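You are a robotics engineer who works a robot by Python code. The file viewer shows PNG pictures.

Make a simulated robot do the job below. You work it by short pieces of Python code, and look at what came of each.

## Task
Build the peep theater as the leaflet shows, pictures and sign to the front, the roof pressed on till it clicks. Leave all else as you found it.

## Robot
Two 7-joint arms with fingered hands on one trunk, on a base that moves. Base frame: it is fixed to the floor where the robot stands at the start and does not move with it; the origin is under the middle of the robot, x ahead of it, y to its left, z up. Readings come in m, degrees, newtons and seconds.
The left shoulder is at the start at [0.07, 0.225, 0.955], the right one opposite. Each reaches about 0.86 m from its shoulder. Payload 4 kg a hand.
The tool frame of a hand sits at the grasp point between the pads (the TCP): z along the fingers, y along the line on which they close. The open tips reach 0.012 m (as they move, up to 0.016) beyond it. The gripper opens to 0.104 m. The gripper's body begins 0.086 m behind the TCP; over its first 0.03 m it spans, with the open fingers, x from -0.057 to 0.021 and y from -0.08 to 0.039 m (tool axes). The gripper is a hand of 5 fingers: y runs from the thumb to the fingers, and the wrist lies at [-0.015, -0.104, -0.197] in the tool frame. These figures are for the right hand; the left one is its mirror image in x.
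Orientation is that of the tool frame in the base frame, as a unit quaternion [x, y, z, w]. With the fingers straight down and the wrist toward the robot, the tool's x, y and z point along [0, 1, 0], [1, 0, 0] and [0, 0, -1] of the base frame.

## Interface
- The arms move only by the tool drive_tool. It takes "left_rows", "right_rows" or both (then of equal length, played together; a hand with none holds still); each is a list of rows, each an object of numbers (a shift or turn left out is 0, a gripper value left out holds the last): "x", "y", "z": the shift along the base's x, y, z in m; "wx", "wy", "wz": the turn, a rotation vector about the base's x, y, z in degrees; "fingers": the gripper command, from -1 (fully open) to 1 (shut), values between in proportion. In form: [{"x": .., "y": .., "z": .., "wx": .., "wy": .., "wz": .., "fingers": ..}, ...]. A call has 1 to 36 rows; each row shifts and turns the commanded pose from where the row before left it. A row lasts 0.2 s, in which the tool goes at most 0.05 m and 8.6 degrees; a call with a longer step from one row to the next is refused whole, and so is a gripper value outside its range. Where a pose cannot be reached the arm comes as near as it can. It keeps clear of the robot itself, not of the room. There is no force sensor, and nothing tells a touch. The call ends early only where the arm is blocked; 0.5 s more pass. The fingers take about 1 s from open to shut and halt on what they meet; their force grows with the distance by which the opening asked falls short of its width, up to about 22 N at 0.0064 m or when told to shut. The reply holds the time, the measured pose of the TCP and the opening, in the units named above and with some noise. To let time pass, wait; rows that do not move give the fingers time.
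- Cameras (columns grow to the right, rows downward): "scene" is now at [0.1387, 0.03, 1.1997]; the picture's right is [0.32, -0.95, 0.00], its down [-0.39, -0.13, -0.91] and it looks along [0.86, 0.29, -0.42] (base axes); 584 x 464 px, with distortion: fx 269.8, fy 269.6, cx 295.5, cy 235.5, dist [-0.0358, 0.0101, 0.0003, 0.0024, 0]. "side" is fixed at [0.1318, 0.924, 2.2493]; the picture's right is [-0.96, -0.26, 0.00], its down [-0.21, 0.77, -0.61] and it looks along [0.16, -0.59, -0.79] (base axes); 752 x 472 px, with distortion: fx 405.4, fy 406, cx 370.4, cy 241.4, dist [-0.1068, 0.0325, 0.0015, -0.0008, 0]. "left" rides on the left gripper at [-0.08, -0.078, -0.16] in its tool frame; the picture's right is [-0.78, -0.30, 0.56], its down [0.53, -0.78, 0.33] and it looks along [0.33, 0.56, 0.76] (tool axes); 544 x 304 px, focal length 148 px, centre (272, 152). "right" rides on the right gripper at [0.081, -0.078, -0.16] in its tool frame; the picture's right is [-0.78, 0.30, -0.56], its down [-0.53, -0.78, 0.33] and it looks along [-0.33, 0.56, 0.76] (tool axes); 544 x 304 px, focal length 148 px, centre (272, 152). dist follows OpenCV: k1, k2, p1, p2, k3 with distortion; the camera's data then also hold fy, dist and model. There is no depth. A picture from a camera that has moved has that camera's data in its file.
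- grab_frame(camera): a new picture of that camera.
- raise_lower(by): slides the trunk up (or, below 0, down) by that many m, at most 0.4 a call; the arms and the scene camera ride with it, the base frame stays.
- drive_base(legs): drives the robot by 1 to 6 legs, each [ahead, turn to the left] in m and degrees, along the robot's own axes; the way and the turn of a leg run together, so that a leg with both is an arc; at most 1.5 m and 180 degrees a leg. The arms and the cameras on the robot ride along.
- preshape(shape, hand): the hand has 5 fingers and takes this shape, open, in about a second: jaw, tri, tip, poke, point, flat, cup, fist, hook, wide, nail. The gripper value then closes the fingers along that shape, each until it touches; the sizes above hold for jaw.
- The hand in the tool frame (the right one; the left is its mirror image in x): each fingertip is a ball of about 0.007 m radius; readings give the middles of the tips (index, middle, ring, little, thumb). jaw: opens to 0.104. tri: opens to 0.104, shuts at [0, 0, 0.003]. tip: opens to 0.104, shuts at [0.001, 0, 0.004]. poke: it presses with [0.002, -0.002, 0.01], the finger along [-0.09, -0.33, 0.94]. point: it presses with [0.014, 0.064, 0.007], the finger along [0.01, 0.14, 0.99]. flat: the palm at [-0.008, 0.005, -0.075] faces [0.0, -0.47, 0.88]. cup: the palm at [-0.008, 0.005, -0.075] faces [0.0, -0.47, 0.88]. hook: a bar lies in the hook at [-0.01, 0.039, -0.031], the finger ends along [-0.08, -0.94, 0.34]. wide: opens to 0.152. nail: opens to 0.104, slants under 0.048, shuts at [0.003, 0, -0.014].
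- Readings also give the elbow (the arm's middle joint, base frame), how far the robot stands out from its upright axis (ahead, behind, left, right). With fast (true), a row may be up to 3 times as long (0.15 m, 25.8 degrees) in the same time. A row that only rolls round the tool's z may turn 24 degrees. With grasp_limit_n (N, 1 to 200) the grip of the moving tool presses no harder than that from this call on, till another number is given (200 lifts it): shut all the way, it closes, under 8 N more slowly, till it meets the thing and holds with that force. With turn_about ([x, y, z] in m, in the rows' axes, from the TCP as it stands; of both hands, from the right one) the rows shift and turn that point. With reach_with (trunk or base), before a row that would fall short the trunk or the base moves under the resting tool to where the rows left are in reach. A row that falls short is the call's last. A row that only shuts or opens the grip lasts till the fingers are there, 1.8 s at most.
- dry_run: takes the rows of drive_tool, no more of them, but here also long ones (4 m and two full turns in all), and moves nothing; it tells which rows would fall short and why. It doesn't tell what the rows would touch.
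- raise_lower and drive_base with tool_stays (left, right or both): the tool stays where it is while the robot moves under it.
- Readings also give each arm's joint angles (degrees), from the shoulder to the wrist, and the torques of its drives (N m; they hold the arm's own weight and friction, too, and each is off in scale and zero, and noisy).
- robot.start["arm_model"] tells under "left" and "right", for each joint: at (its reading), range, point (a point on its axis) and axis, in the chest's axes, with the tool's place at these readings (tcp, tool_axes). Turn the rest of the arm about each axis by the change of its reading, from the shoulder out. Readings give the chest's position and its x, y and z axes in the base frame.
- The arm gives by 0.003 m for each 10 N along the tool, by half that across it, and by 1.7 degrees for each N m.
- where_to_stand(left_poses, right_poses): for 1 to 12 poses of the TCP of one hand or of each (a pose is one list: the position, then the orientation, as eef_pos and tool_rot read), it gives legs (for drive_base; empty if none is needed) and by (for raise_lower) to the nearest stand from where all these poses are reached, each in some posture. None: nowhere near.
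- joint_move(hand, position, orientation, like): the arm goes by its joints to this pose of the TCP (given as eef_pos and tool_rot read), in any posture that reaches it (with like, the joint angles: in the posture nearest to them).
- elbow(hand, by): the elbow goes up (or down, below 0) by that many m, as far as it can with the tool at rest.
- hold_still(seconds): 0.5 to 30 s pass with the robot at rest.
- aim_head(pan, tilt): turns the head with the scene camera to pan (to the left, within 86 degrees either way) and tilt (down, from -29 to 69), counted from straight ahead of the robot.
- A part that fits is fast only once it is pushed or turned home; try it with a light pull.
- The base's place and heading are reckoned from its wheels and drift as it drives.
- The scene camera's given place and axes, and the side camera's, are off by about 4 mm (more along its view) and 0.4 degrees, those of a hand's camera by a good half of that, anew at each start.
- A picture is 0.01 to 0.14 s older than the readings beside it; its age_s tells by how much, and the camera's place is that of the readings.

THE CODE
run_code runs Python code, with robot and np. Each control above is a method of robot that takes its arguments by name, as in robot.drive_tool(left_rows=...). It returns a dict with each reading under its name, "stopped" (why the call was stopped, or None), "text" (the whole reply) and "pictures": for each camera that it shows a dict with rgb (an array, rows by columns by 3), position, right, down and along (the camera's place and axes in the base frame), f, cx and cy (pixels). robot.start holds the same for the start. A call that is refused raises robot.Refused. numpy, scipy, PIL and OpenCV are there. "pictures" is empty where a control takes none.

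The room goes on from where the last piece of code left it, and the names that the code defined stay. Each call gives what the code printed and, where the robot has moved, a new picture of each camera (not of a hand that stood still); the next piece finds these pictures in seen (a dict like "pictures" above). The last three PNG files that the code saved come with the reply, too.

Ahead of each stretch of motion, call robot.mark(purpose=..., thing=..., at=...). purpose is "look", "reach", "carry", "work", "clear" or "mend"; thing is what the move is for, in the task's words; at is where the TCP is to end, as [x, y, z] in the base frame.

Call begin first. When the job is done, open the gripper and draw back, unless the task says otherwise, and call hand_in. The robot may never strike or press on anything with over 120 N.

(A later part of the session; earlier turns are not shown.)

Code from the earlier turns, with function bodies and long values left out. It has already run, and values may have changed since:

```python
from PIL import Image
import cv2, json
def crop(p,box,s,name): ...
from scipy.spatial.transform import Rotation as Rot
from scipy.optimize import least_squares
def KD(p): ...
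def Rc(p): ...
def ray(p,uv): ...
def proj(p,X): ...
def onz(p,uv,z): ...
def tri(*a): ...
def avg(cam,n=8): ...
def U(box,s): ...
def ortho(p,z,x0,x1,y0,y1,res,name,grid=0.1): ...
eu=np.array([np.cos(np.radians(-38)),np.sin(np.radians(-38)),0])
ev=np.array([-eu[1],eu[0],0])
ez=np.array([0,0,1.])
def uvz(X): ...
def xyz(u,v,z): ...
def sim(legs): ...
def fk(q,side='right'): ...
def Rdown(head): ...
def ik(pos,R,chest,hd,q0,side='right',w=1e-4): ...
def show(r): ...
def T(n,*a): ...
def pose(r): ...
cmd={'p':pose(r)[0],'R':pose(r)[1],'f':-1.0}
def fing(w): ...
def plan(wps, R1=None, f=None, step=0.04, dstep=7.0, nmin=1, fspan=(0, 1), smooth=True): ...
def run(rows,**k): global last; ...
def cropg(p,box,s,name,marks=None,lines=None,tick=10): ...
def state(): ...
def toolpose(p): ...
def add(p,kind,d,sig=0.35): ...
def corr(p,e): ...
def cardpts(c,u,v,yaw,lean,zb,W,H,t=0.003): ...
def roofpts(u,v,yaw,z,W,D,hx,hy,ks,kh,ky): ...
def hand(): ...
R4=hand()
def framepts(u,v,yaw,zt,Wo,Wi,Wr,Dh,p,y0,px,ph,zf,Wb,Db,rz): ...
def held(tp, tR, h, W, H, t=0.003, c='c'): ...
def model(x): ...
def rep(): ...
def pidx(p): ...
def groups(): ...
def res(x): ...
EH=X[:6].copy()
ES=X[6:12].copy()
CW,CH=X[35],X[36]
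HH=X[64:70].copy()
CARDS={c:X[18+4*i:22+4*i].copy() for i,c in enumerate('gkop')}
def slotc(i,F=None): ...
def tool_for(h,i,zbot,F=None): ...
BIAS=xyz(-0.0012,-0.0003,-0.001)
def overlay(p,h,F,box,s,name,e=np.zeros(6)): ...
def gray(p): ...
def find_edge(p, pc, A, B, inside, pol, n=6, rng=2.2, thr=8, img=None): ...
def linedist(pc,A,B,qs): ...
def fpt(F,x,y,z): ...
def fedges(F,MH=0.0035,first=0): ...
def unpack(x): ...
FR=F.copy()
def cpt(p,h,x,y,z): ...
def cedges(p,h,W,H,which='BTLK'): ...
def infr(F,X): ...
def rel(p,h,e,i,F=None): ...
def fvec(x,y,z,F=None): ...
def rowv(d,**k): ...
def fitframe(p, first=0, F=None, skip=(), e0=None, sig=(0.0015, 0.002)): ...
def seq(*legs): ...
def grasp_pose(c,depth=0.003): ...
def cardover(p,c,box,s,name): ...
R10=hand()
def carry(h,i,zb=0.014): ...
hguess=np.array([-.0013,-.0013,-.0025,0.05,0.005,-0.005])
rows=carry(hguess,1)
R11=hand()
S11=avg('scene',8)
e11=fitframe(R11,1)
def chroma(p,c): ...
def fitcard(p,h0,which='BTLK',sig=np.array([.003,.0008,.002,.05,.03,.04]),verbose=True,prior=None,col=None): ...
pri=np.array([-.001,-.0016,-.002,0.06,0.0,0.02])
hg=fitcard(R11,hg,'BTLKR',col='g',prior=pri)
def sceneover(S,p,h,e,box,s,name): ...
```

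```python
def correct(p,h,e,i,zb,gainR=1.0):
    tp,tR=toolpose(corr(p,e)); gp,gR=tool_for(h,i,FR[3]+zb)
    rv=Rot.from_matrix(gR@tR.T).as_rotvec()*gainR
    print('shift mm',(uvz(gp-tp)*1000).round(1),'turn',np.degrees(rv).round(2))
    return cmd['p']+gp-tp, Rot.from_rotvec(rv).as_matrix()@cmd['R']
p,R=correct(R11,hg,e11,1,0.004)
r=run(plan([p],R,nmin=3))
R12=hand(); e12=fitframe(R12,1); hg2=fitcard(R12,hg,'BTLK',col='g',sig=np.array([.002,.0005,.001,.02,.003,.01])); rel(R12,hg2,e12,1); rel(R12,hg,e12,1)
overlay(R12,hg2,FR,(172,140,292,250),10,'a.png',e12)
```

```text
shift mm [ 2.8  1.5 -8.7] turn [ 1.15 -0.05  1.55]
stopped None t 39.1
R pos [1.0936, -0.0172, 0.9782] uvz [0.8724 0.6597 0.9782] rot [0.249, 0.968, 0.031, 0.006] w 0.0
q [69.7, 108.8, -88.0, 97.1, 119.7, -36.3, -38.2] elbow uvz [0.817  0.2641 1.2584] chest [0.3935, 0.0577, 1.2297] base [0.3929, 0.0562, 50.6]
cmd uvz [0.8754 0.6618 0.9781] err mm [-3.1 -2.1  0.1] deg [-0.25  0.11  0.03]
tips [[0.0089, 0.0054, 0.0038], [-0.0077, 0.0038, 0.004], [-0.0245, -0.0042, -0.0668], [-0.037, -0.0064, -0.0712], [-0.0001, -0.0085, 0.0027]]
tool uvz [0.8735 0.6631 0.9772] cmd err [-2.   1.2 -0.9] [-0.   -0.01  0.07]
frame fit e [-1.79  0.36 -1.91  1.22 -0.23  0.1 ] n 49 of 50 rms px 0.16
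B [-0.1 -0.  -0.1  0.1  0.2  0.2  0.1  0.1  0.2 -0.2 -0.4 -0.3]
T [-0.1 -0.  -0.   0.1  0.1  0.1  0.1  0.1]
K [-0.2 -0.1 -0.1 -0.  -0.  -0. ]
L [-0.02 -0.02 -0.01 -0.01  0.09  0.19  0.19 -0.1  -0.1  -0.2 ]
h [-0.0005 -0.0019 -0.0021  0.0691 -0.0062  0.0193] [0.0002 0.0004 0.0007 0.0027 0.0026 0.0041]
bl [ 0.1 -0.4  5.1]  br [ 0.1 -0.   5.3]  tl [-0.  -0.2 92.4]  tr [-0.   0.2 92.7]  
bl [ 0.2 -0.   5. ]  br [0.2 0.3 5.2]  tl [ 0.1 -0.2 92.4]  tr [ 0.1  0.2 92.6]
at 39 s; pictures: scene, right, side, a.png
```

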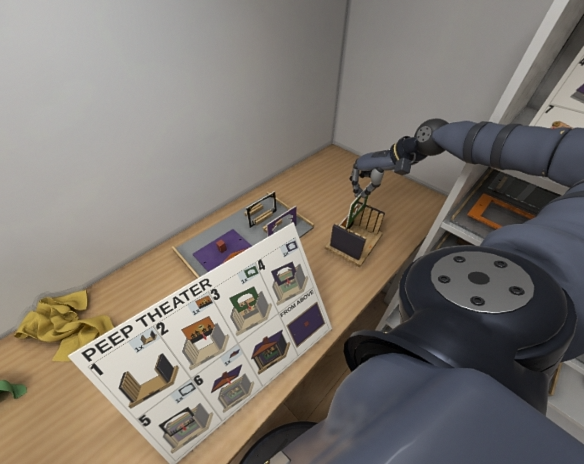

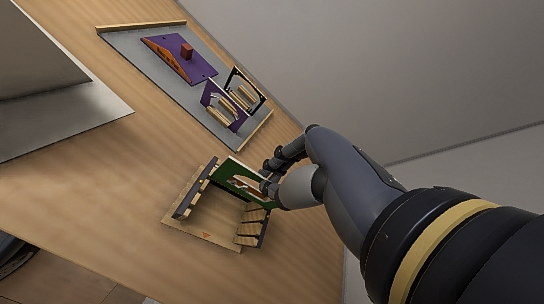

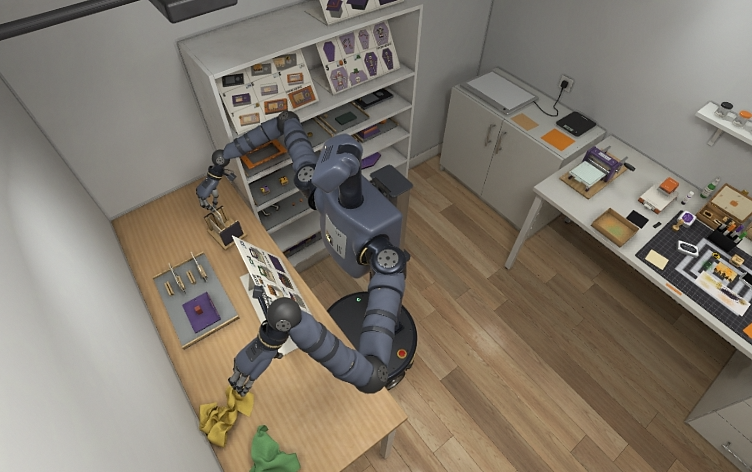

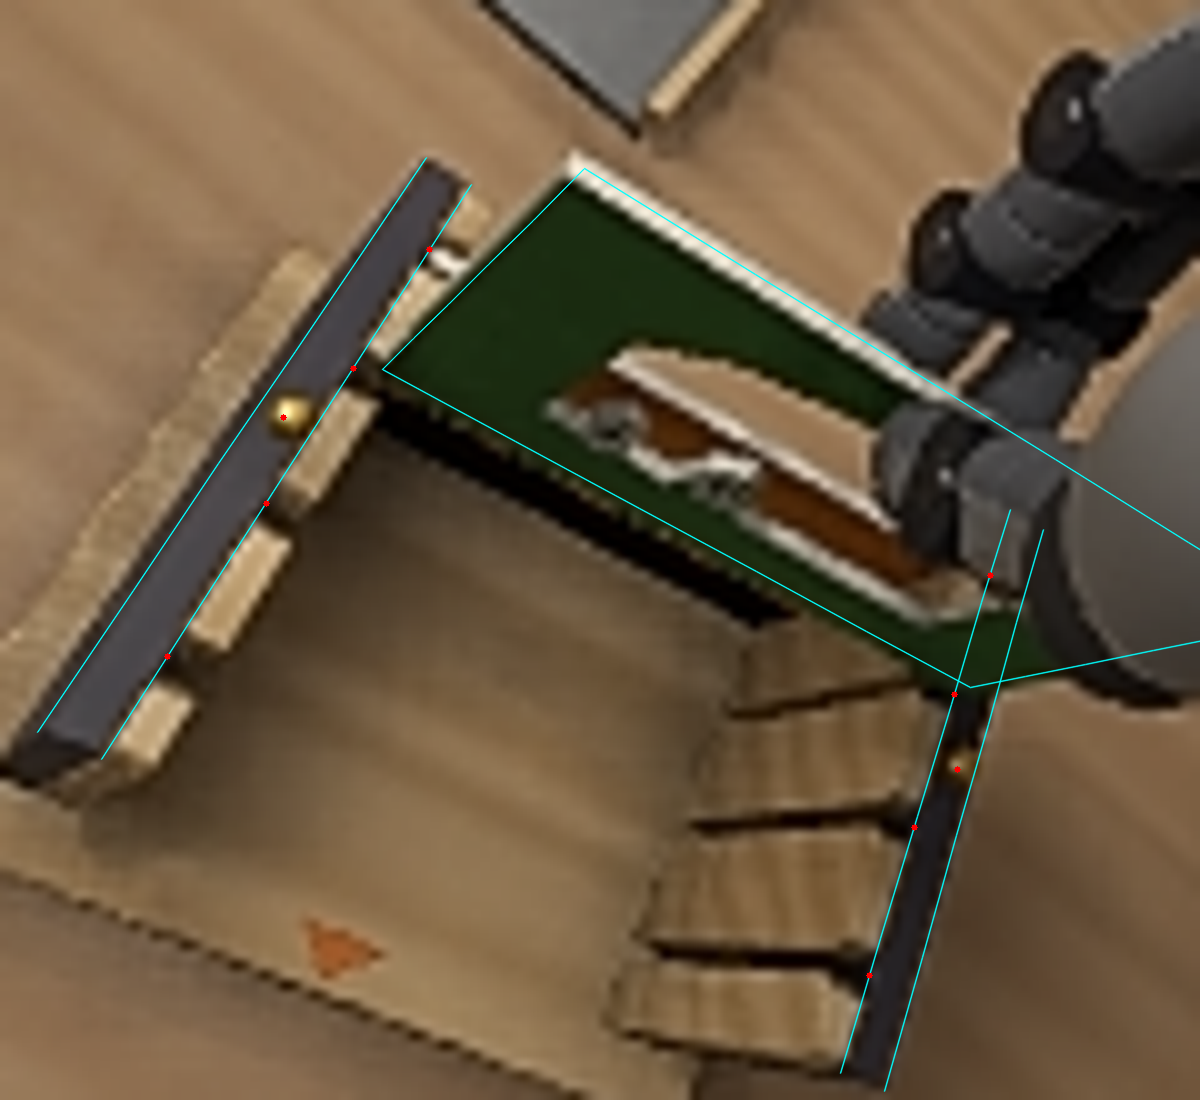

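```python
def overlay(p,h,F,box,s,name,e=np.zeros(6)):
    pts=framepts(*F); tp,tR=toolpose(corr(p,e))
    L=[('LBo','LFo'),('RBo','RFo'),('LBi','LFi'),('RBi','RFi')]
    if h is not None: pts.update(held(tp,tR,h,CW,CH)); L+=[('cBL','cBR'),('cBL','cTLf'),('cTLf','cTRf'),('cBR','cTRf')]
    cropg(corr(p,EH+e),box,s,name,lines=[(pts[a],pts[b]) for a,b in L],marks=[pts[k] for k in pts if k[:2] in('sL','sR')])
def insert(h,i,col,d0,top_end=0.003):
    # d0: present offsets of the corners from the slot (from rel)
    b=d0[:2].mean(0)
    run([rowv(fvec(-b[0]*.7,-b[1]*.7,-.002)),rowv([0,0,-.003]),rowv([0,0,-.004]),rowv([0,0,-.005]),rowv([0,0,-.005])])
    p=hand(); e=fitframe(p,i); h2=fitcard(p,h,'BTLK',col=col,sig=np.array([.002,.0005,.001,.02,.003,.01]),verbose=False); d=rel(p,h2,e,i); print('dh',h2-h)
    ok=np.abs(h2-h)[:3].max()<0.0012 and np.abs(h2-h)[3:].max()<0.02 and np.abs(d[:2,:2]).max()<0.0018 and d[:2,2].mean()<-0.008 and np.abs(e[:3]).max()<0.004
    if not ok: print('NOT OK'); overlay(p,h2,FR,(172,140,292,250),10,'a.png',e); return p,h2,e,False
    t=d[2:].mean(0)
    run(plan([cmd['p']+fvec(-t[0]*.7,-t[1]*.7,top_end-t[2])],step=0.013))
    p=hand(); e=fitframe(p,i); h3=fitcard(p,h2,'TK',sig=np.array([.001,.0005,.001,.01,.003,.01]),verbose=False); rel(p,h3,e,i); print('dh',h3-h)
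    overlay(p,h3,FR,(130,110,330,290),6,'a.png',e); return p,h3,e,True
R13,hg3,e13,ok=insert(hg2,1,'g',rel(R12,hg2,e12,1),top_end=0.002)
cropg(avg('scene',6),(326,182,396,266),12,'b.png')
```

```text
bl [ 0.1 -0.4  5.1]  br [ 0.1 -0.   5.3]  tl [-0.  -0.2 92.4]  tr [-0.   0.2 92.7]  
stopped None t 40.6
R pos [1.0946, -0.0165, 0.9581] uvz [0.8727 0.6609 0.9581] rot [0.249, 0.968, 0.032, 0.006] w 0.0
q [69.7, 107.7, -91.2, 96.2, 121.3, -33.5, -40.6] elbow uvz [0.8215 0.2681 1.2601] chest [0.3934, 0.0577, 1.2297] base [0.3929, 0.0562, 50.6]
cmd uvz [0.8753 0.662  0.9591] err mm [-2.6 -1.1 -1. ] deg [-0.14  0.08  0.03]
tips [[0.0089, 0.0054, 0.0038], [-0.0077, 0.0038, 0.004], [-0.0245, -0.0042, -0.0668], [-0.037, -0.0064, -0.0712], [-0.0001, -0.0085, 0.0027]]
tool uvz [0.8726 0.661  0.9581] cmd err [-2.8 -0.9 -1.1] [-0.18  0.06  0.03]
frame fit e [ 0.86  0.02  0.38 -0.16 -0.26  0.5 ] n 49 of 50 rms px 0.18
bl [  1.1   0.2 -13.8]  br [  1.1  -0.1 -13.8]  tl [ 1.1  0.8 73.5]  tr [ 1.1  0.5 73.5]  
dh [ 0.0002 -0.     -0.0001  0.002   0.0024  0.0057]
stopped None t 42.3
R pos [1.0946, -0.016, 0.8858] uvz [0.8724 0.6613 0.8858] rot [0.249, 0.968, 0.032, 0.006] w 0.0
q [71.9, 102.2, -104.6, 91.6, 131.7, -24.0, -53.1] elbow uvz [0.8261 0.2982 1.2445] chest [0.3935, 0.0577, 1.2297] base [0.3929, 0.0562, 50.6]
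cmd uvz [0.8746 0.6614 0.8876] err mm [-2.2 -0.1 -1.8] deg [-0.14  0.08  0.03]
tips [[0.0089, 0.0054, 0.0038], [-0.0077, 0.0038, 0.004], [-0.0245, -0.0042, -0.0668], [-0.037, -0.0064, -0.0712], [-0.0001, -0.0085, 0.0027]]
tool uvz [0.8732 0.6623 0.8859] cmd err [-1.4  0.9 -1.7] [-0.1  -0.02  0.05]
frame fit e [-0.86 -0.29 -1.85  0.41 -0.5   1.9 ] n 47 of 50 rms px 0.26
bl [ -0.   -0.4 -85.4]  br [ -0.   -0.2 -85.2]  tl [-0.1 -0.1  2. ]  tr [-0.1  0.2  2.2]  
dh [ 0.0002 -0.0001 -0.0001  0.0006  0.0023  0.0022]
at 42 s; pictures: scene, right, side, a.png, b.png
```

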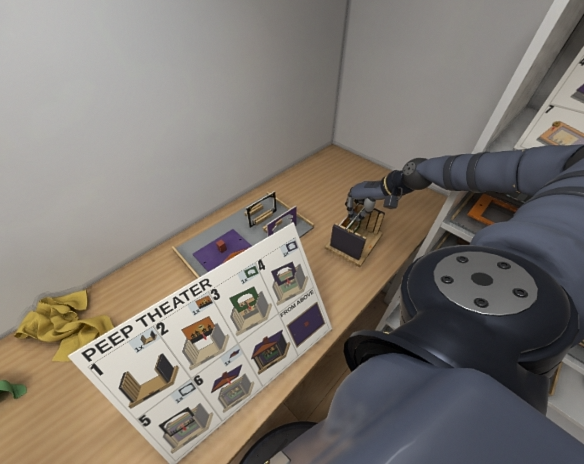

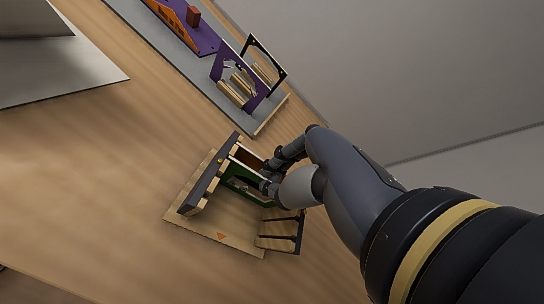

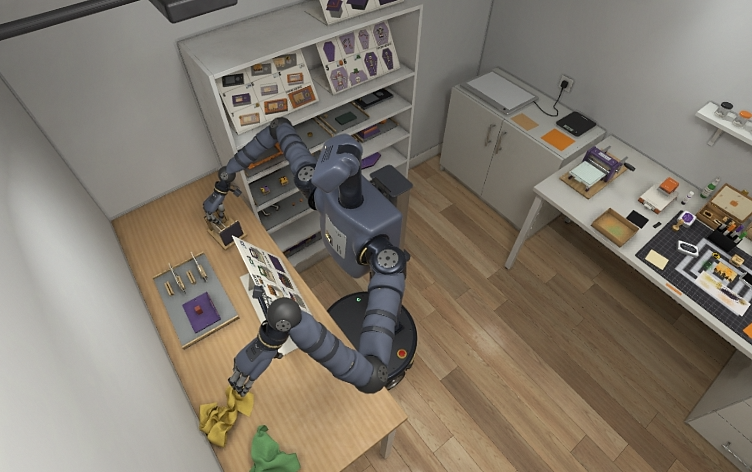

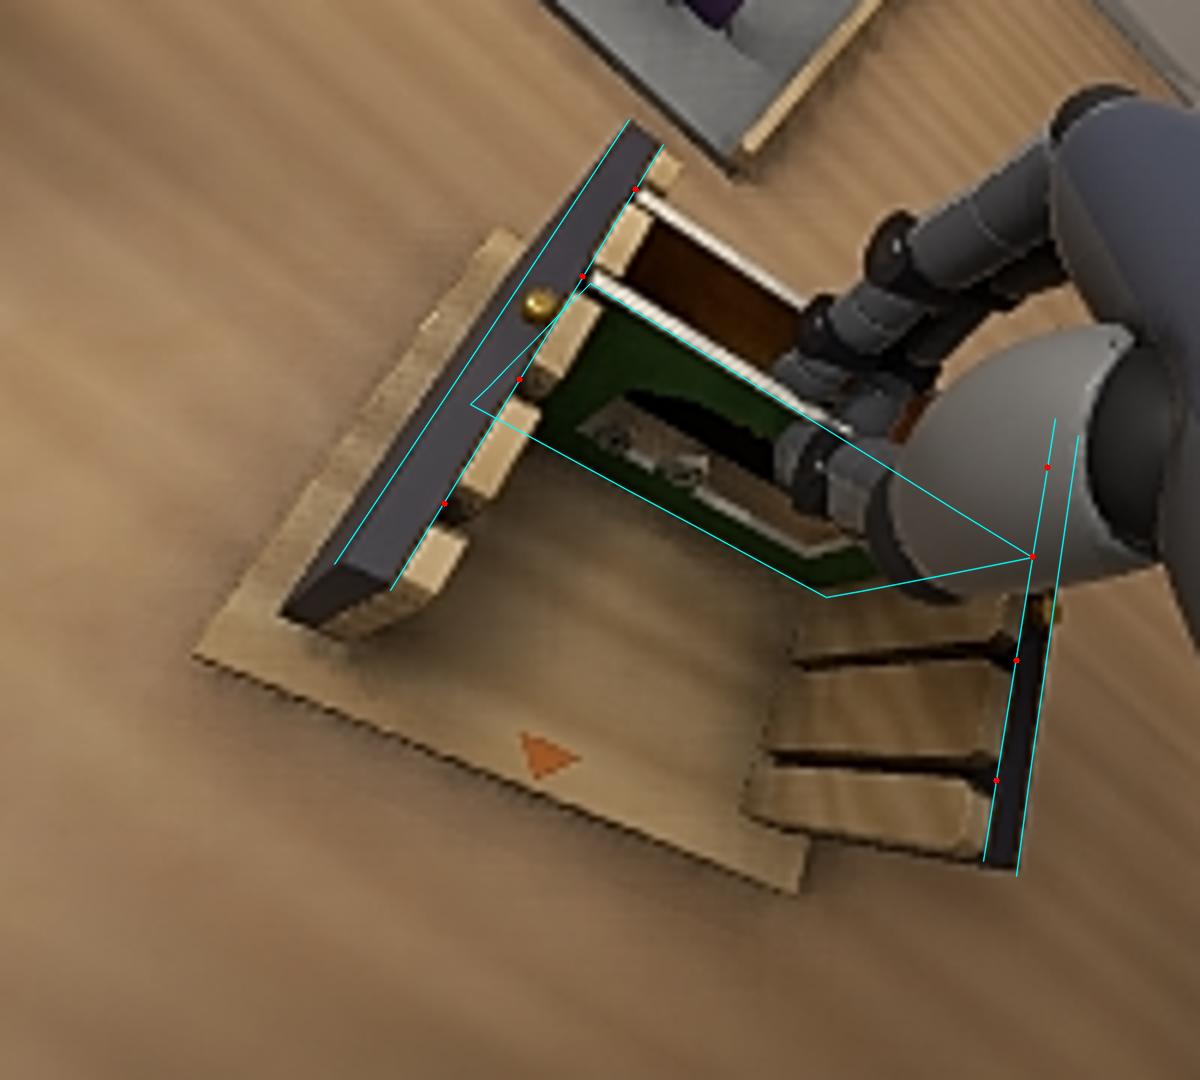

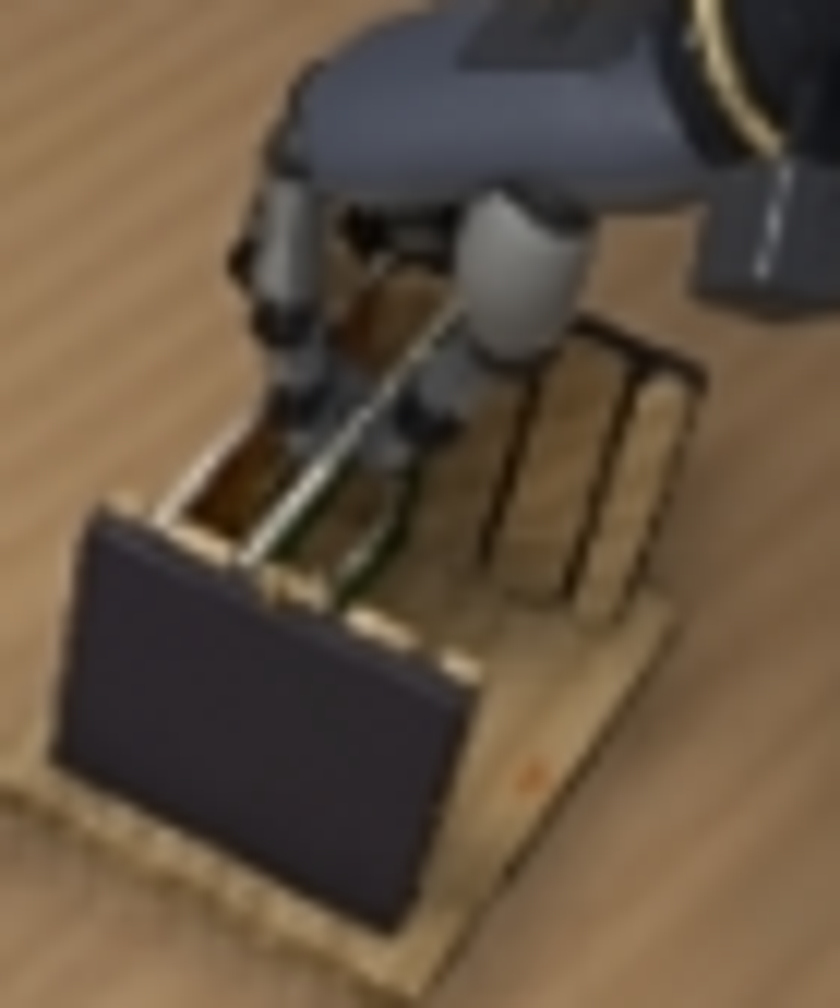

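```python
def release(thing,h):
    robot.mark(purpose='clear',thing=thing,at=(cmd['p']+[0,0,0.025]).tolist())
    return run([rowv(fvec(0,h[1]*0.5,-.0005),fingers=fing(0.008)),rowv(fvec(0,h[1]*0.5,0)),rowv([0,0,0]),rowv([0,0,0.007]),rowv([0,0,0.018])])
release('green picture card',hg3)
Rc1=hand(); e=fitframe(Rc1,1); overlay(Rc1,None,FR,(130,110,330,290),6,'b.png',e)
g,Rg=grasp_pose('p'); g=g+xyz(0,0.0015,0)
robot.mark(purpose='reach',thing='purple picture card',at=g.tolist())
rows=plan([cmd['p']+xyz(-.01,.02,0.018),g+xyz(.01,-.015,0.045),g+[0,0,0.022]],Rg,f=fing(0.03),step=0.042)
r=run(rows)
R14=hand(); cardover(R14,'p',(190,115,340,265),8,'a.png')
```

```text
stopped None t 43.7
R pos [1.0928, -0.0193, 0.9123] uvz [0.873  0.6576 0.9123] rot [0.249, 0.968, 0.031, 0.007] w 0.0089
q [70.4, 104.7, -99.5, 93.7, 127.3, -26.9, -48.2] elbow uvz [0.8235 0.2836 1.2506] chest [0.393, 0.0577, 1.2297] base [0.3929, 0.0562, 50.6]
cmd uvz [0.8749 0.6594 0.9121] err mm [-1.9 -1.8  0.2] deg [-0.28 -0.    0.02]
tips [[0.0082, 0.0122, 0.0043], [-0.0075, 0.0109, 0.0033], [-0.0245, -0.0088, -0.058], [-0.0371, -0.0072, -0.0657], [-0.0006, -0.0121, 0.0026]]
tool uvz [0.8731 0.6595 0.9113] cmd err [-1.8  0.1 -0.7] [-0.09 -0.11 -0.05]
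frame fit e [-0.81  0.38 -0.99 -0.11  0.9   2.99] n 48 of 50 rms px 0.28
stopped None t 45.8
R pos [1.09, 0.2045, 0.8975] uvz [0.733  0.8322 0.8975] rot [0.337, 0.942, 0.0, 0.0] w 0.03
q [65.0, 75.2, -84.4, 93.5, 63.2, -38.1, 30.9] elbow uvz [0.8176 0.4414 1.1929] chest [0.3937, 0.0578, 1.2346] base [0.3929, 0.0562, 50.6]
cmd uvz [0.735  0.8329 0.8998] err mm [-2.  -0.7 -2.3] deg [-0.    0.    0.03]
tips [[0.0095, 0.0217, 0.0039], [-0.0094, 0.0219, 0.0041], [-0.0252, -0.0065, -0.055], [-0.0358, -0.0083, -0.0616], [-0.0004, -0.0229, 0.0027]]
tool uvz [0.733  0.8334 0.8976] cmd err [-2.   0.5 -2.2] [ 0.04 -0.14  0.  ]
at 46 s; pictures: scene, right, side, b.png, a.png
```

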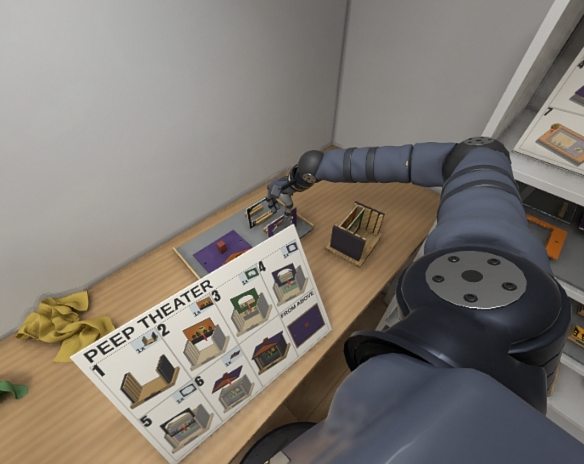

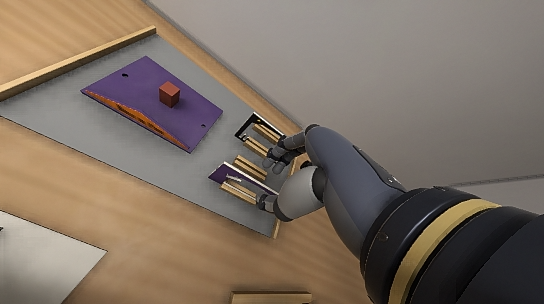

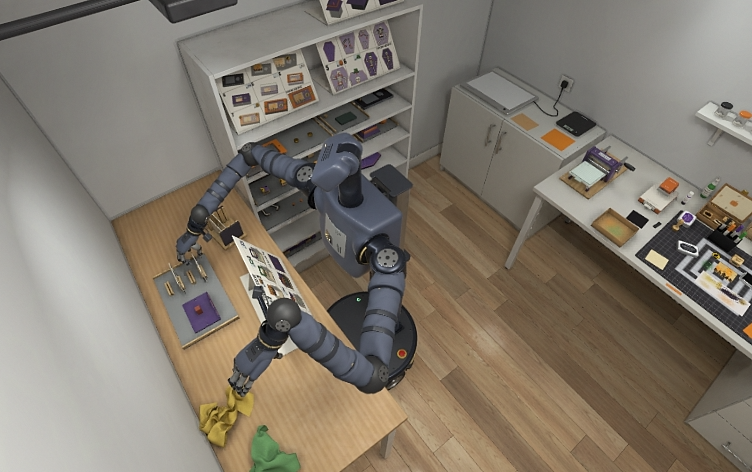

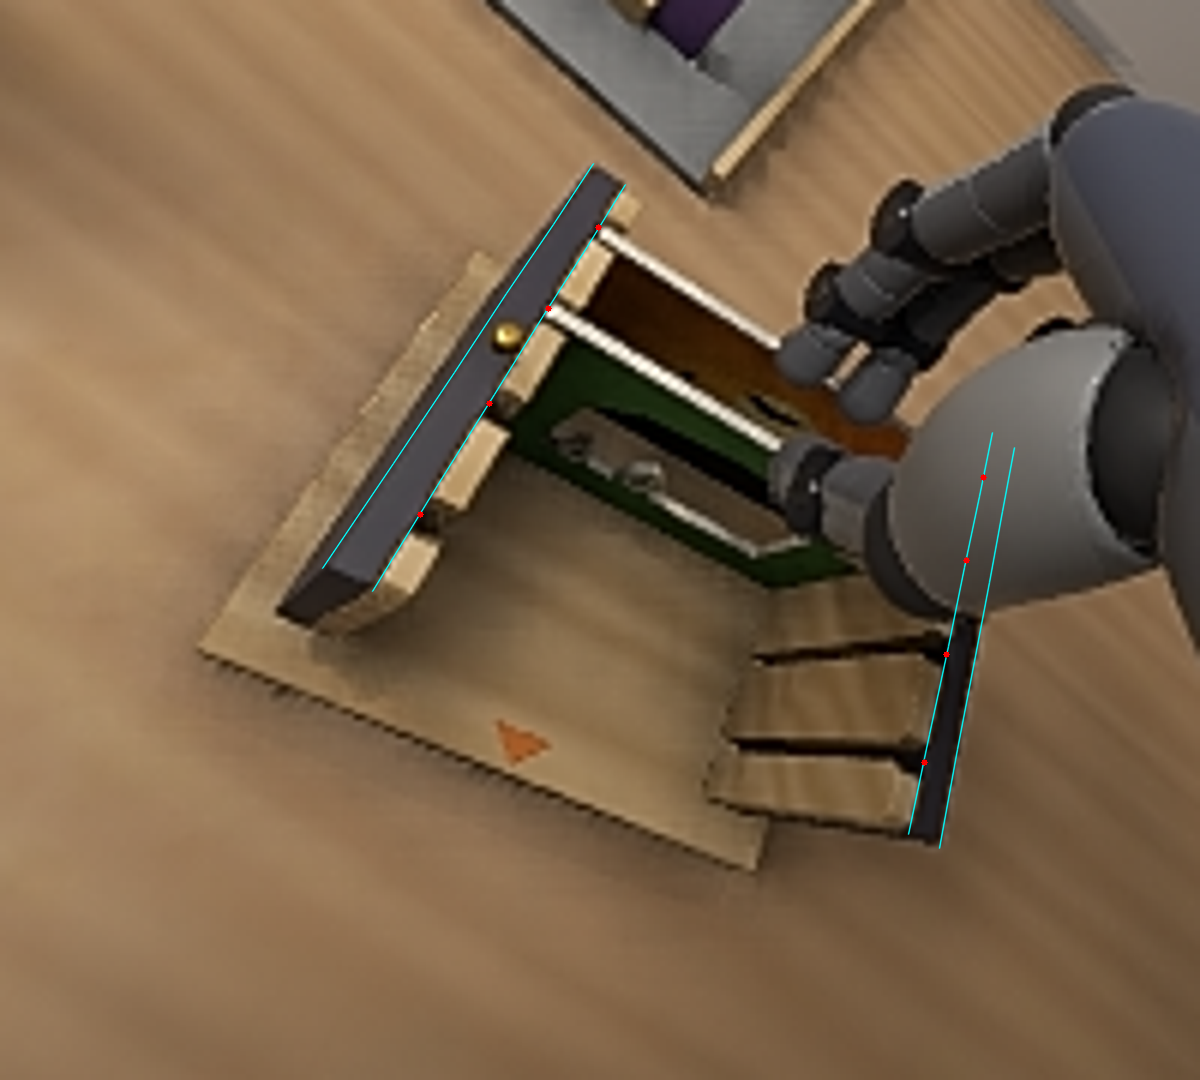

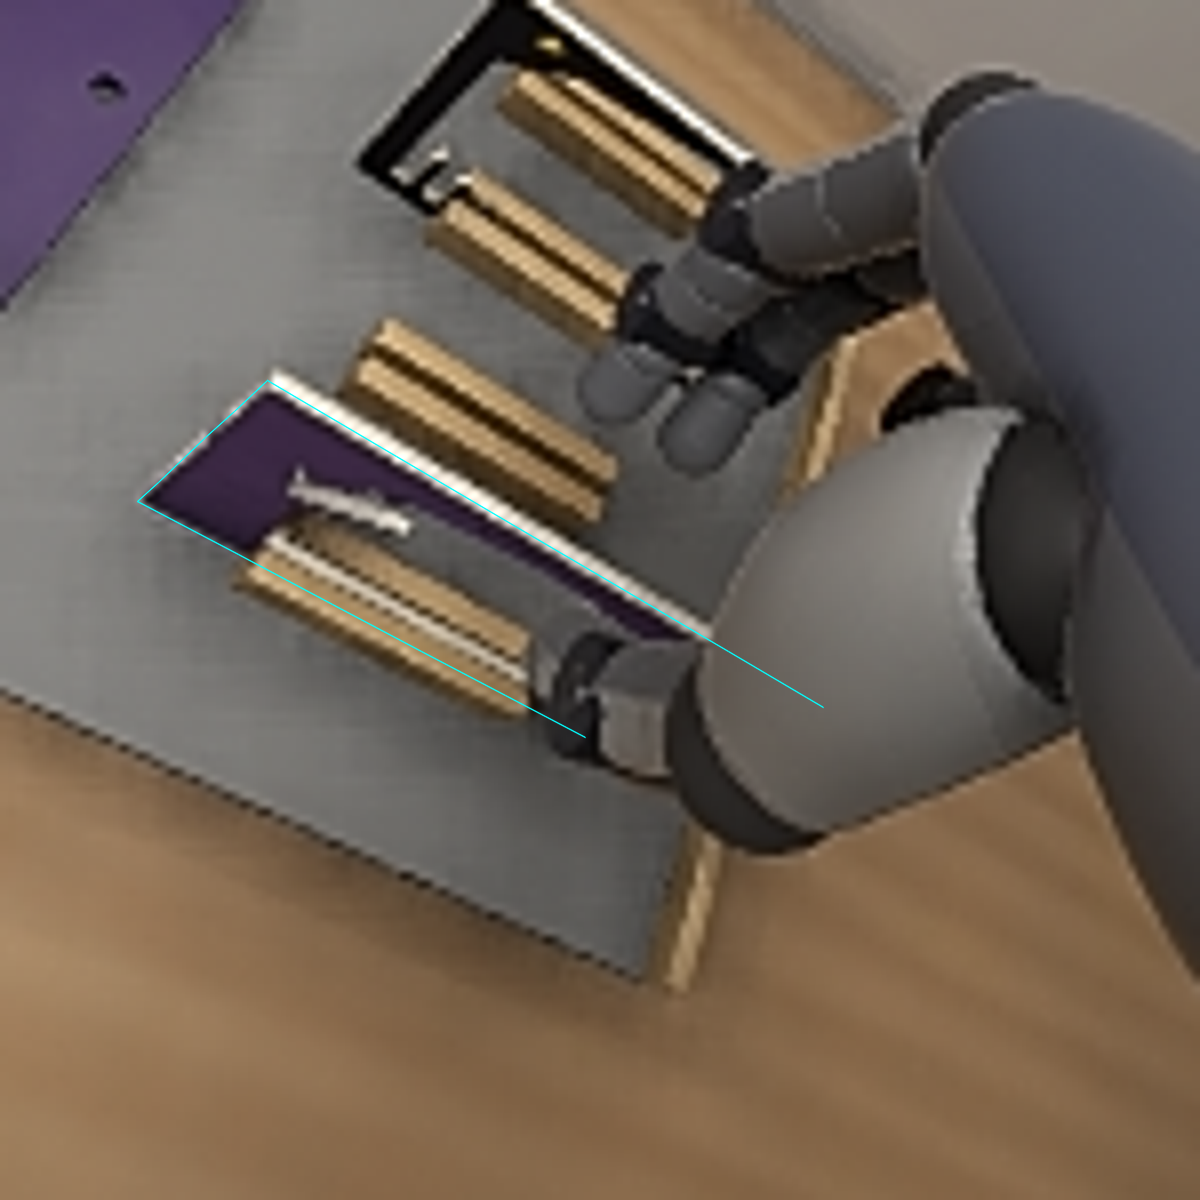

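```python
def face(p,c,e=np.zeros(6),res=0.00025):
    u,v,yaw,lean=CARDS[c]; xs=np.arange(-.07,.07,res); zs=np.arange(.89,.785,-res); Xg,Zg=np.meshgrid(xs,zs)
    Uu=u+Xg*np.cos(yaw); Vv=v-0.0015+Xg*np.sin(yaw); pts=Uu.ravel()[:,None]*eu+Vv.ravel()[:,None]*ev+Zg.ravel()[:,None]*ez
    uv=proj(corr(p,EH+e),pts).reshape(*Xg.shape,2).astype(np.float32); im=cv2.remap(p['rgb'],uv[...,0],uv[...,1],cv2.INTER_CUBIC)
    for z in np.arange(.88,.855,-.005): 
        k=int((.89-z)/res); cv2.line(im,(270,k),(290,k),(0,255,255),1)
    return im
im=np.vstack([np.hstack([face(R13,'p',e13),face(R13,'k',e13)]),np.hstack([face(R14,'p'),face(R4,'k')])]); Image.fromarray(im).save('a.png')
hp0=fitcard(R14,np.array([-.001,-.002,.018,0,0,0.]),'BTLK',col='p',sig=np.array([.003,.002,.001,.01,.005,.02]))
```

```text
B [ 0.9   0.9   0.2  -0.49 -0.49 -0.29 -0.19 -0.08 -0.18  0.12  0.12]
T [-0.11 -0.01  0.09  0.09  0.09  0.2   0.2   0.3 ]
K [-0.21 -0.31 -0.21 -0.01 -0.   -0.  ]
L [ 0.09 -0.01 -0.01  0.19 -0.11 -0.11 -0.01 -0.01 -0.01 -0.01]
h [-0.0015 -0.0019  0.018  -0.0219 -0.0011 -0.0011] [0.0002 0.0005 0.001  0.0046 0.0038 0.0066]
at 46 s; pictures: a.png
```

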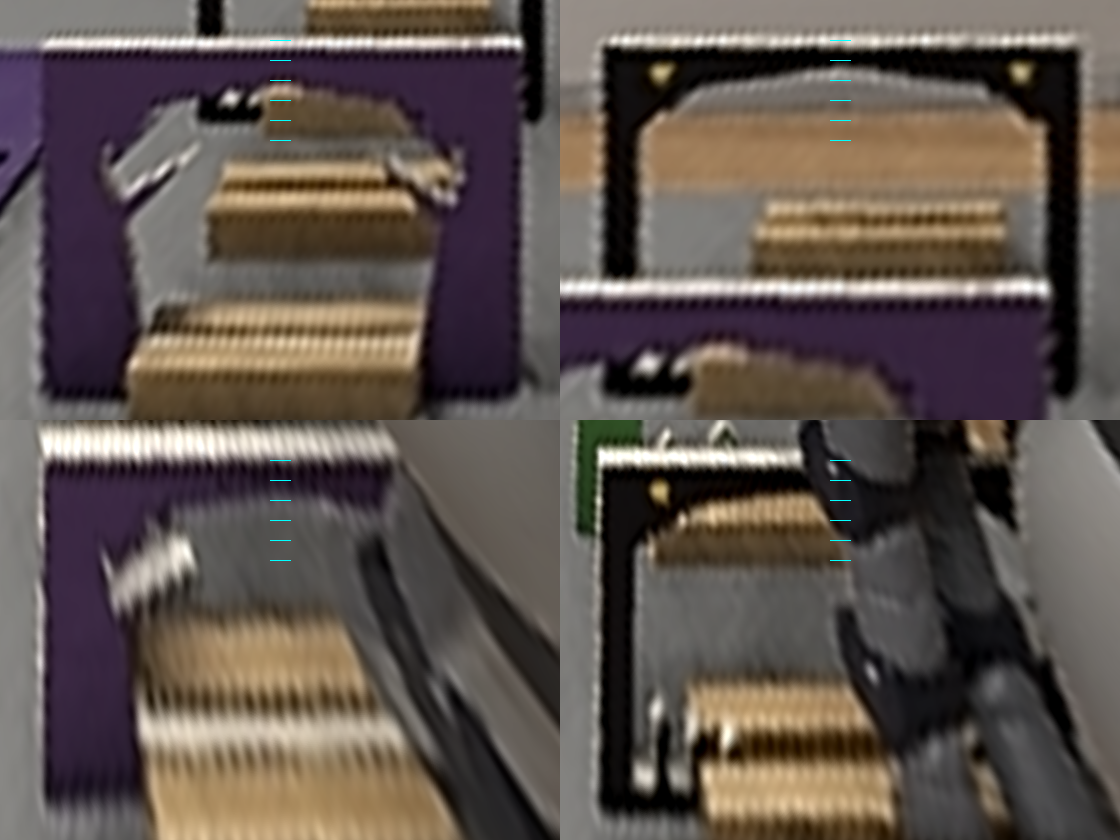

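```python
r=run(plan([cmd['p']+xyz(0.001,0.0,-0.0203)],f=fing(0.022),nmin=3)+[dict(fingers=1.0)])
R15=hand(); hp=fitcard(R15,np.array([-.0007,-.0017,-.002,0,0,0.]),'TKL',sig=np.array([.003,.0008,.002,.02,.01,.03]))
cardover(R15,'p',(190,115,340,265),6,'a.png')
```

```text
stopped None t 48.5
R pos [1.0909, 0.2027, 0.8795] uvz [0.7348 0.8314 0.8795] rot [0.337, 0.942, 0.001, 0.001] w 0.0
q [63.0, 74.1, -84.8, 91.8, 61.7, -35.6, 31.8] elbow uvz [0.8139 0.4457 1.1859] chest [0.3937, 0.0578, 1.2346] base [0.3929, 0.0562, 50.6]
cmd uvz [0.736  0.8329 0.8795] err mm [-1.1 -1.5 -0. ] deg [ 0.07 -0.15  0.03]
tips [[0.0095, 0.0048, 0.0039], [-0.0083, 0.0057, 0.0035], [-0.0253, -0.0068, -0.0606], [-0.0358, -0.0071, -0.0666], [0.0001, -0.0084, 0.0031]]
tool uvz [0.735  0.8328 0.8783] cmd err [-1.  -0.1 -1.2] [ 0.08 -0.27  0.1 ]
T [0.11 0.01 0.01 0.01 0.02 0.02 0.02 0.02]
K [ 0.01 -0.09 -0.09 -0.08  0.02  0.02]
L [ 0.25 -0.06 -0.16 -0.07 -0.07  0.02  0.12  0.01  0.01  0.  ]
h [-0.0009 -0.0018 -0.0019 -0.0018  0.0004 -0.0018] [0.0003 0.0006 0.0013 0.0177 0.0063 0.0075]
at 48 s; pictures: scene, right, side, a.png
```

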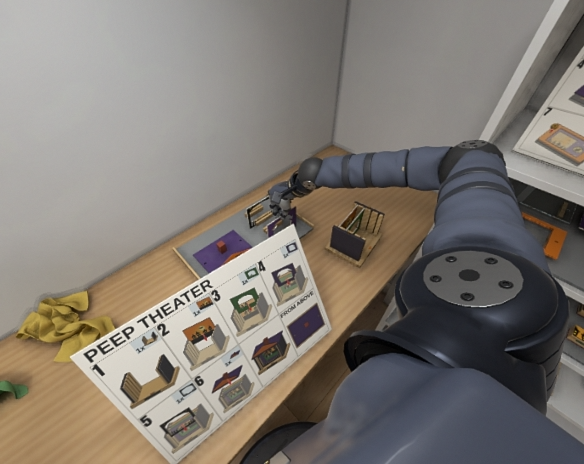

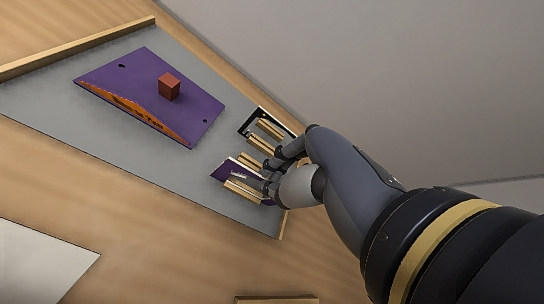

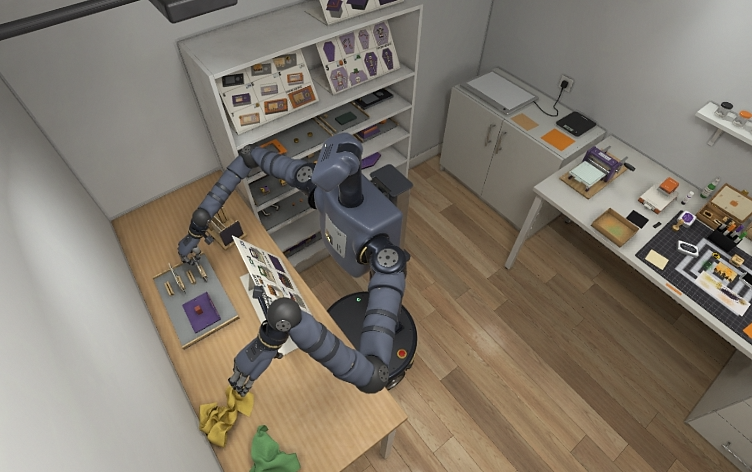

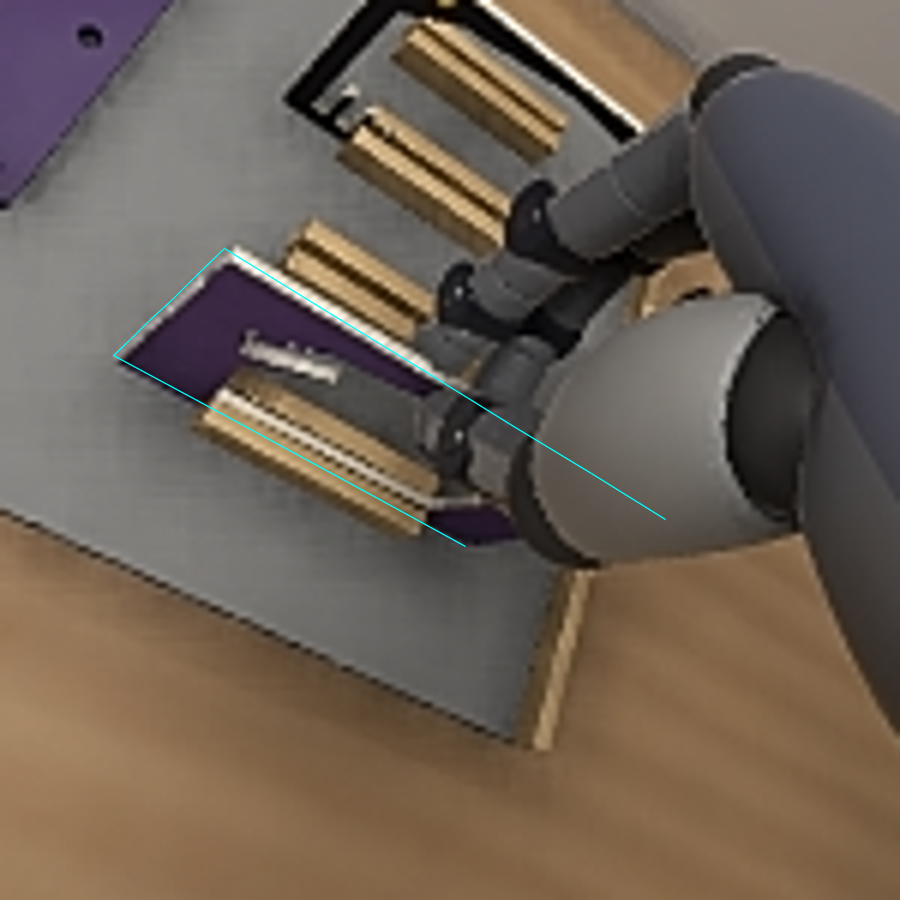

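```python
BIAS=xyz(-0.0022,-0.0007,-0.001)
hguess=np.array([-.0008,-.0018,-.002,0.06,0.0,0.0])
robot.mark(purpose='carry',thing='purple picture card',at=tool_for(hguess,2,FR[12])[0].tolist())
rows=carry(hguess,2,0.014); print(len(rows),robot.dry_run(right_rows=rows)['text'][:60])
r=run(rows)
R16=hand(); S16=avg('scene',8); e16=fitframe(R16,2); hp=fitcard(R16,hguess,'BTLK',col='p'); rel(R16,hp,e16,2)
overlay(R16,hp,FR,(162,130,302,260),9,'a.png',e16); sceneover(S16,R16,hp,e16,(326,182,396,266),11,'b.png')
```

```text
14 every row is in reach
right fingertips at the last pose, as 
stopped None t 51.8
R pos [1.0838, -0.0383, 0.9873] uvz [0.8776 0.6371 0.9873] rot [0.261, 0.965, 0.03, 0.005] w 0.0
q [78.4, 112.8, -93.4, 99.4, 115.6, -39.7, -36.0] elbow uvz [0.8116 0.2435 1.2565] chest [0.394, 0.0575, 1.2344] base [0.3929, 0.0562, 50.6]
cmd uvz [0.8774 0.6376 0.9873] err mm [ 0.2 -0.5 -0. ] deg [ 0.2   0.28 -0.13]
tips [[0.0095, 0.0048, 0.0039], [-0.0079, 0.0062, 0.0043], [-0.0252, -0.004, -0.0655], [-0.037, -0.0051, -0.07], [0.0001, -0.0068, 0.0027]]
tool uvz [0.8765 0.6369 0.9867] cmd err [-0.9 -0.7 -0.7] [ 0.18  0.25 -0.06]
frame fit e [ 0.35  0.   -0.31 -0.24 -0.29  2.09] n 40 of 41 rms px 0.2
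B [-0.21 -0.11  0.09  0.19 -0.11  0.19  0.09  0.09  0.09 -0.01 -0.01 -0.51]
T [ 0.01  0.11  0.01  0.1   0.    0.1  -0.1   0.  ]
K [-0.09  0.01  0.01  0.   -0.1  -0.1 ]
L [-0.06  0.03  0.03 -0.08 -0.08  0.01  0.21  0.1  -0.   -0.11]
h [-0.0009 -0.0018 -0.0025  0.0787  0.0304 -0.0381] [0.0003 0.0006 0.0013 0.0037 0.0052 0.0047]
bl [-1.1 -4.2 17.4]  br [-1.3  0.5 13.4]  tl [  1.7  -2.5 104.7]  tr [  1.6   2.1 100.7]
at 52 s; pictures: scene, right, side, a.png, b.png
```

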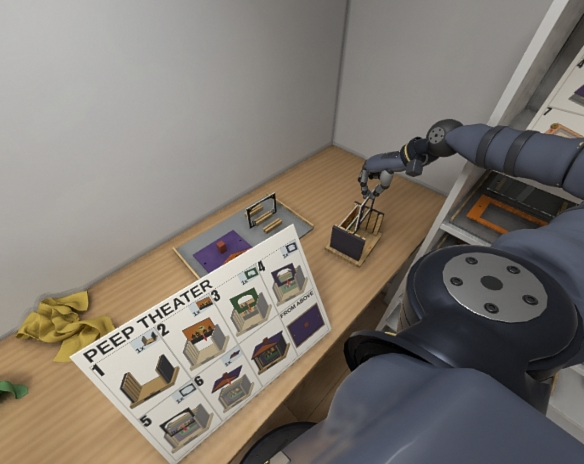

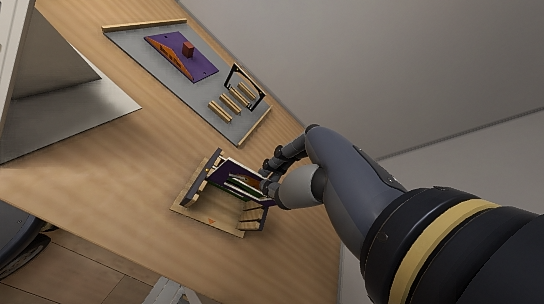

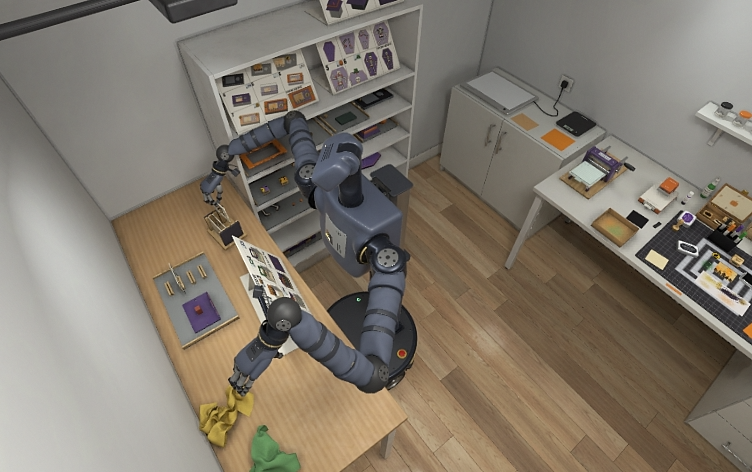

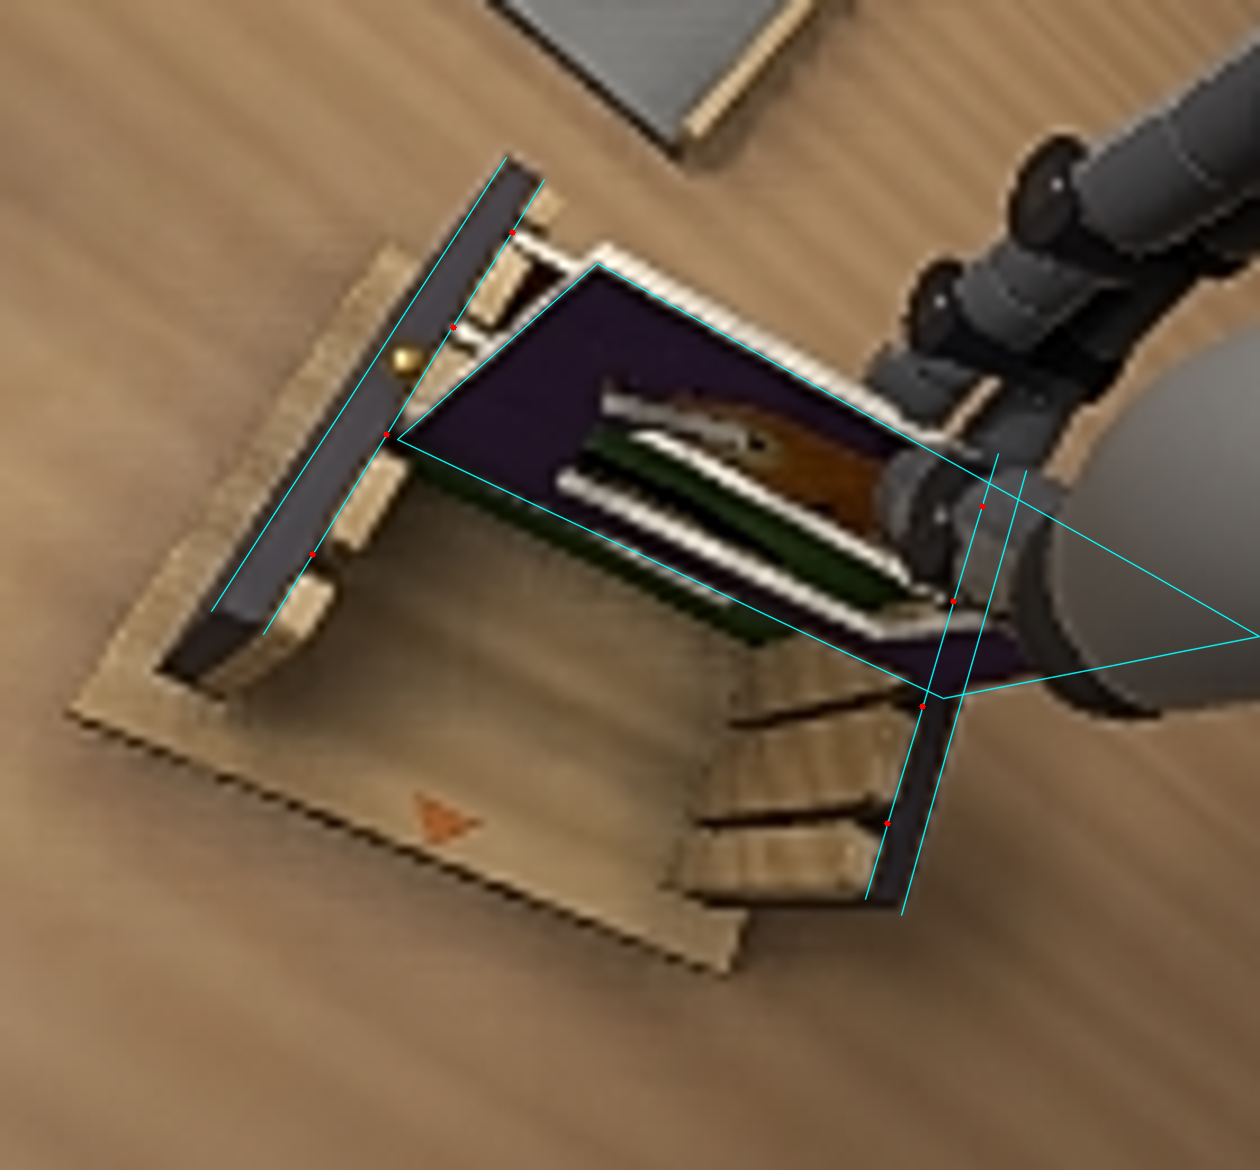

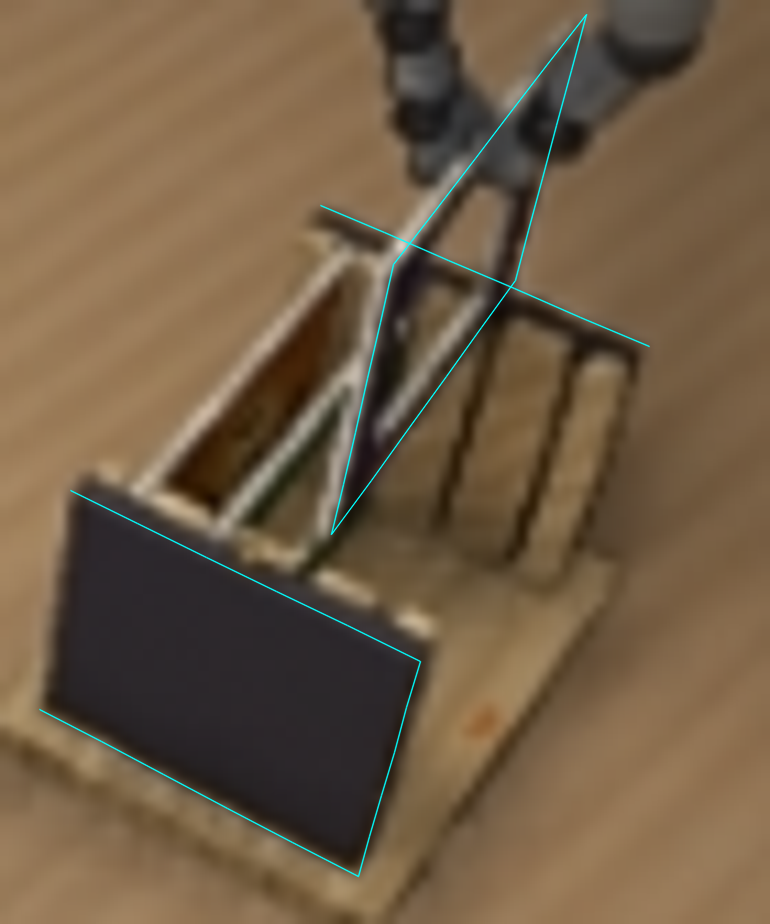

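```python
p,R=correct(R16,hp,e16,2,0.004)
r=run(plan([p],R,nmin=3))
R17=hand(); e17=fitframe(R17,2); hp2=fitcard(R17,hp,'BTLK',col='p',sig=np.array([.002,.0005,.001,.02,.005,.01])); d17=rel(R17,hp2,e17,2)
overlay(R17,hp2,FR,(172,140,292,250),10,'a.png',e17); sceneover(avg('scene',6),R17,hp2,e17,(326,182,396,266),11,'b.png')
```

```text
shift mm [ -1.5   0.1 -11.3] turn [-0.04 -2.18 -2.26]
stopped None t 52.8
R pos [1.0806, -0.0377, 0.9756] uvz [0.8747 0.6356 0.9756] rot [0.278, 0.96, 0.033, 0.028] w 0.0002
q [76.6, 113.7, -95.1, 102.4, 111.7, -33.1, -32.4] elbow uvz [0.8091 0.2354 1.2616] chest [0.3938, 0.0577, 1.2344] base [0.3929, 0.0562, 50.6]
cmd uvz [0.8759 0.6376 0.976 ] err mm [-1.1 -2.1 -0.4] deg [-0.09 -0.12  0.02]
tips [[0.0098, 0.0045, 0.004], [-0.0081, 0.0075, 0.0034], [-0.0252, -0.004, -0.0655], [-0.037, -0.0051, -0.07], [0.0017, -0.0082, 0.0021]]
tool uvz [0.8743 0.6374 0.9749] cmd err [-1.6 -0.3 -1.1] [ 0.   -0.14  0.06]
frame fit e [ 0.15  0.3  -0.77 -0.66  1.09  4.22] n 40 of 41 rms px 0.22
B [-0.09  0.   -0.2   0.19  0.19  0.08  0.08  0.07  0.17 -0.13 -0.04 -0.44]
T [ 0.1   0.1  -0.   -0.11 -0.01 -0.02 -0.02  0.08]
K [ 0.1  -0.   -0.11 -0.11 -0.01 -0.02]
L [-0.21 -0.01 -0.1  -0.   -0.1   0.1   0.2   0.2   0.    0.01]
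h [-0.0006 -0.0019 -0.0024  0.0753  0.0349 -0.0736] [0.0002 0.0003 0.0008 0.0026 0.0045 0.0044]
bl [-0.8 -2.4  3.2]  br [-0.9  2.4  3.7]  tl [-1.2 -2.6 90.6]  tr [-1.3  2.2 91.1]
at 53 s; pictures: scene, right, side, a.png, b.png
```

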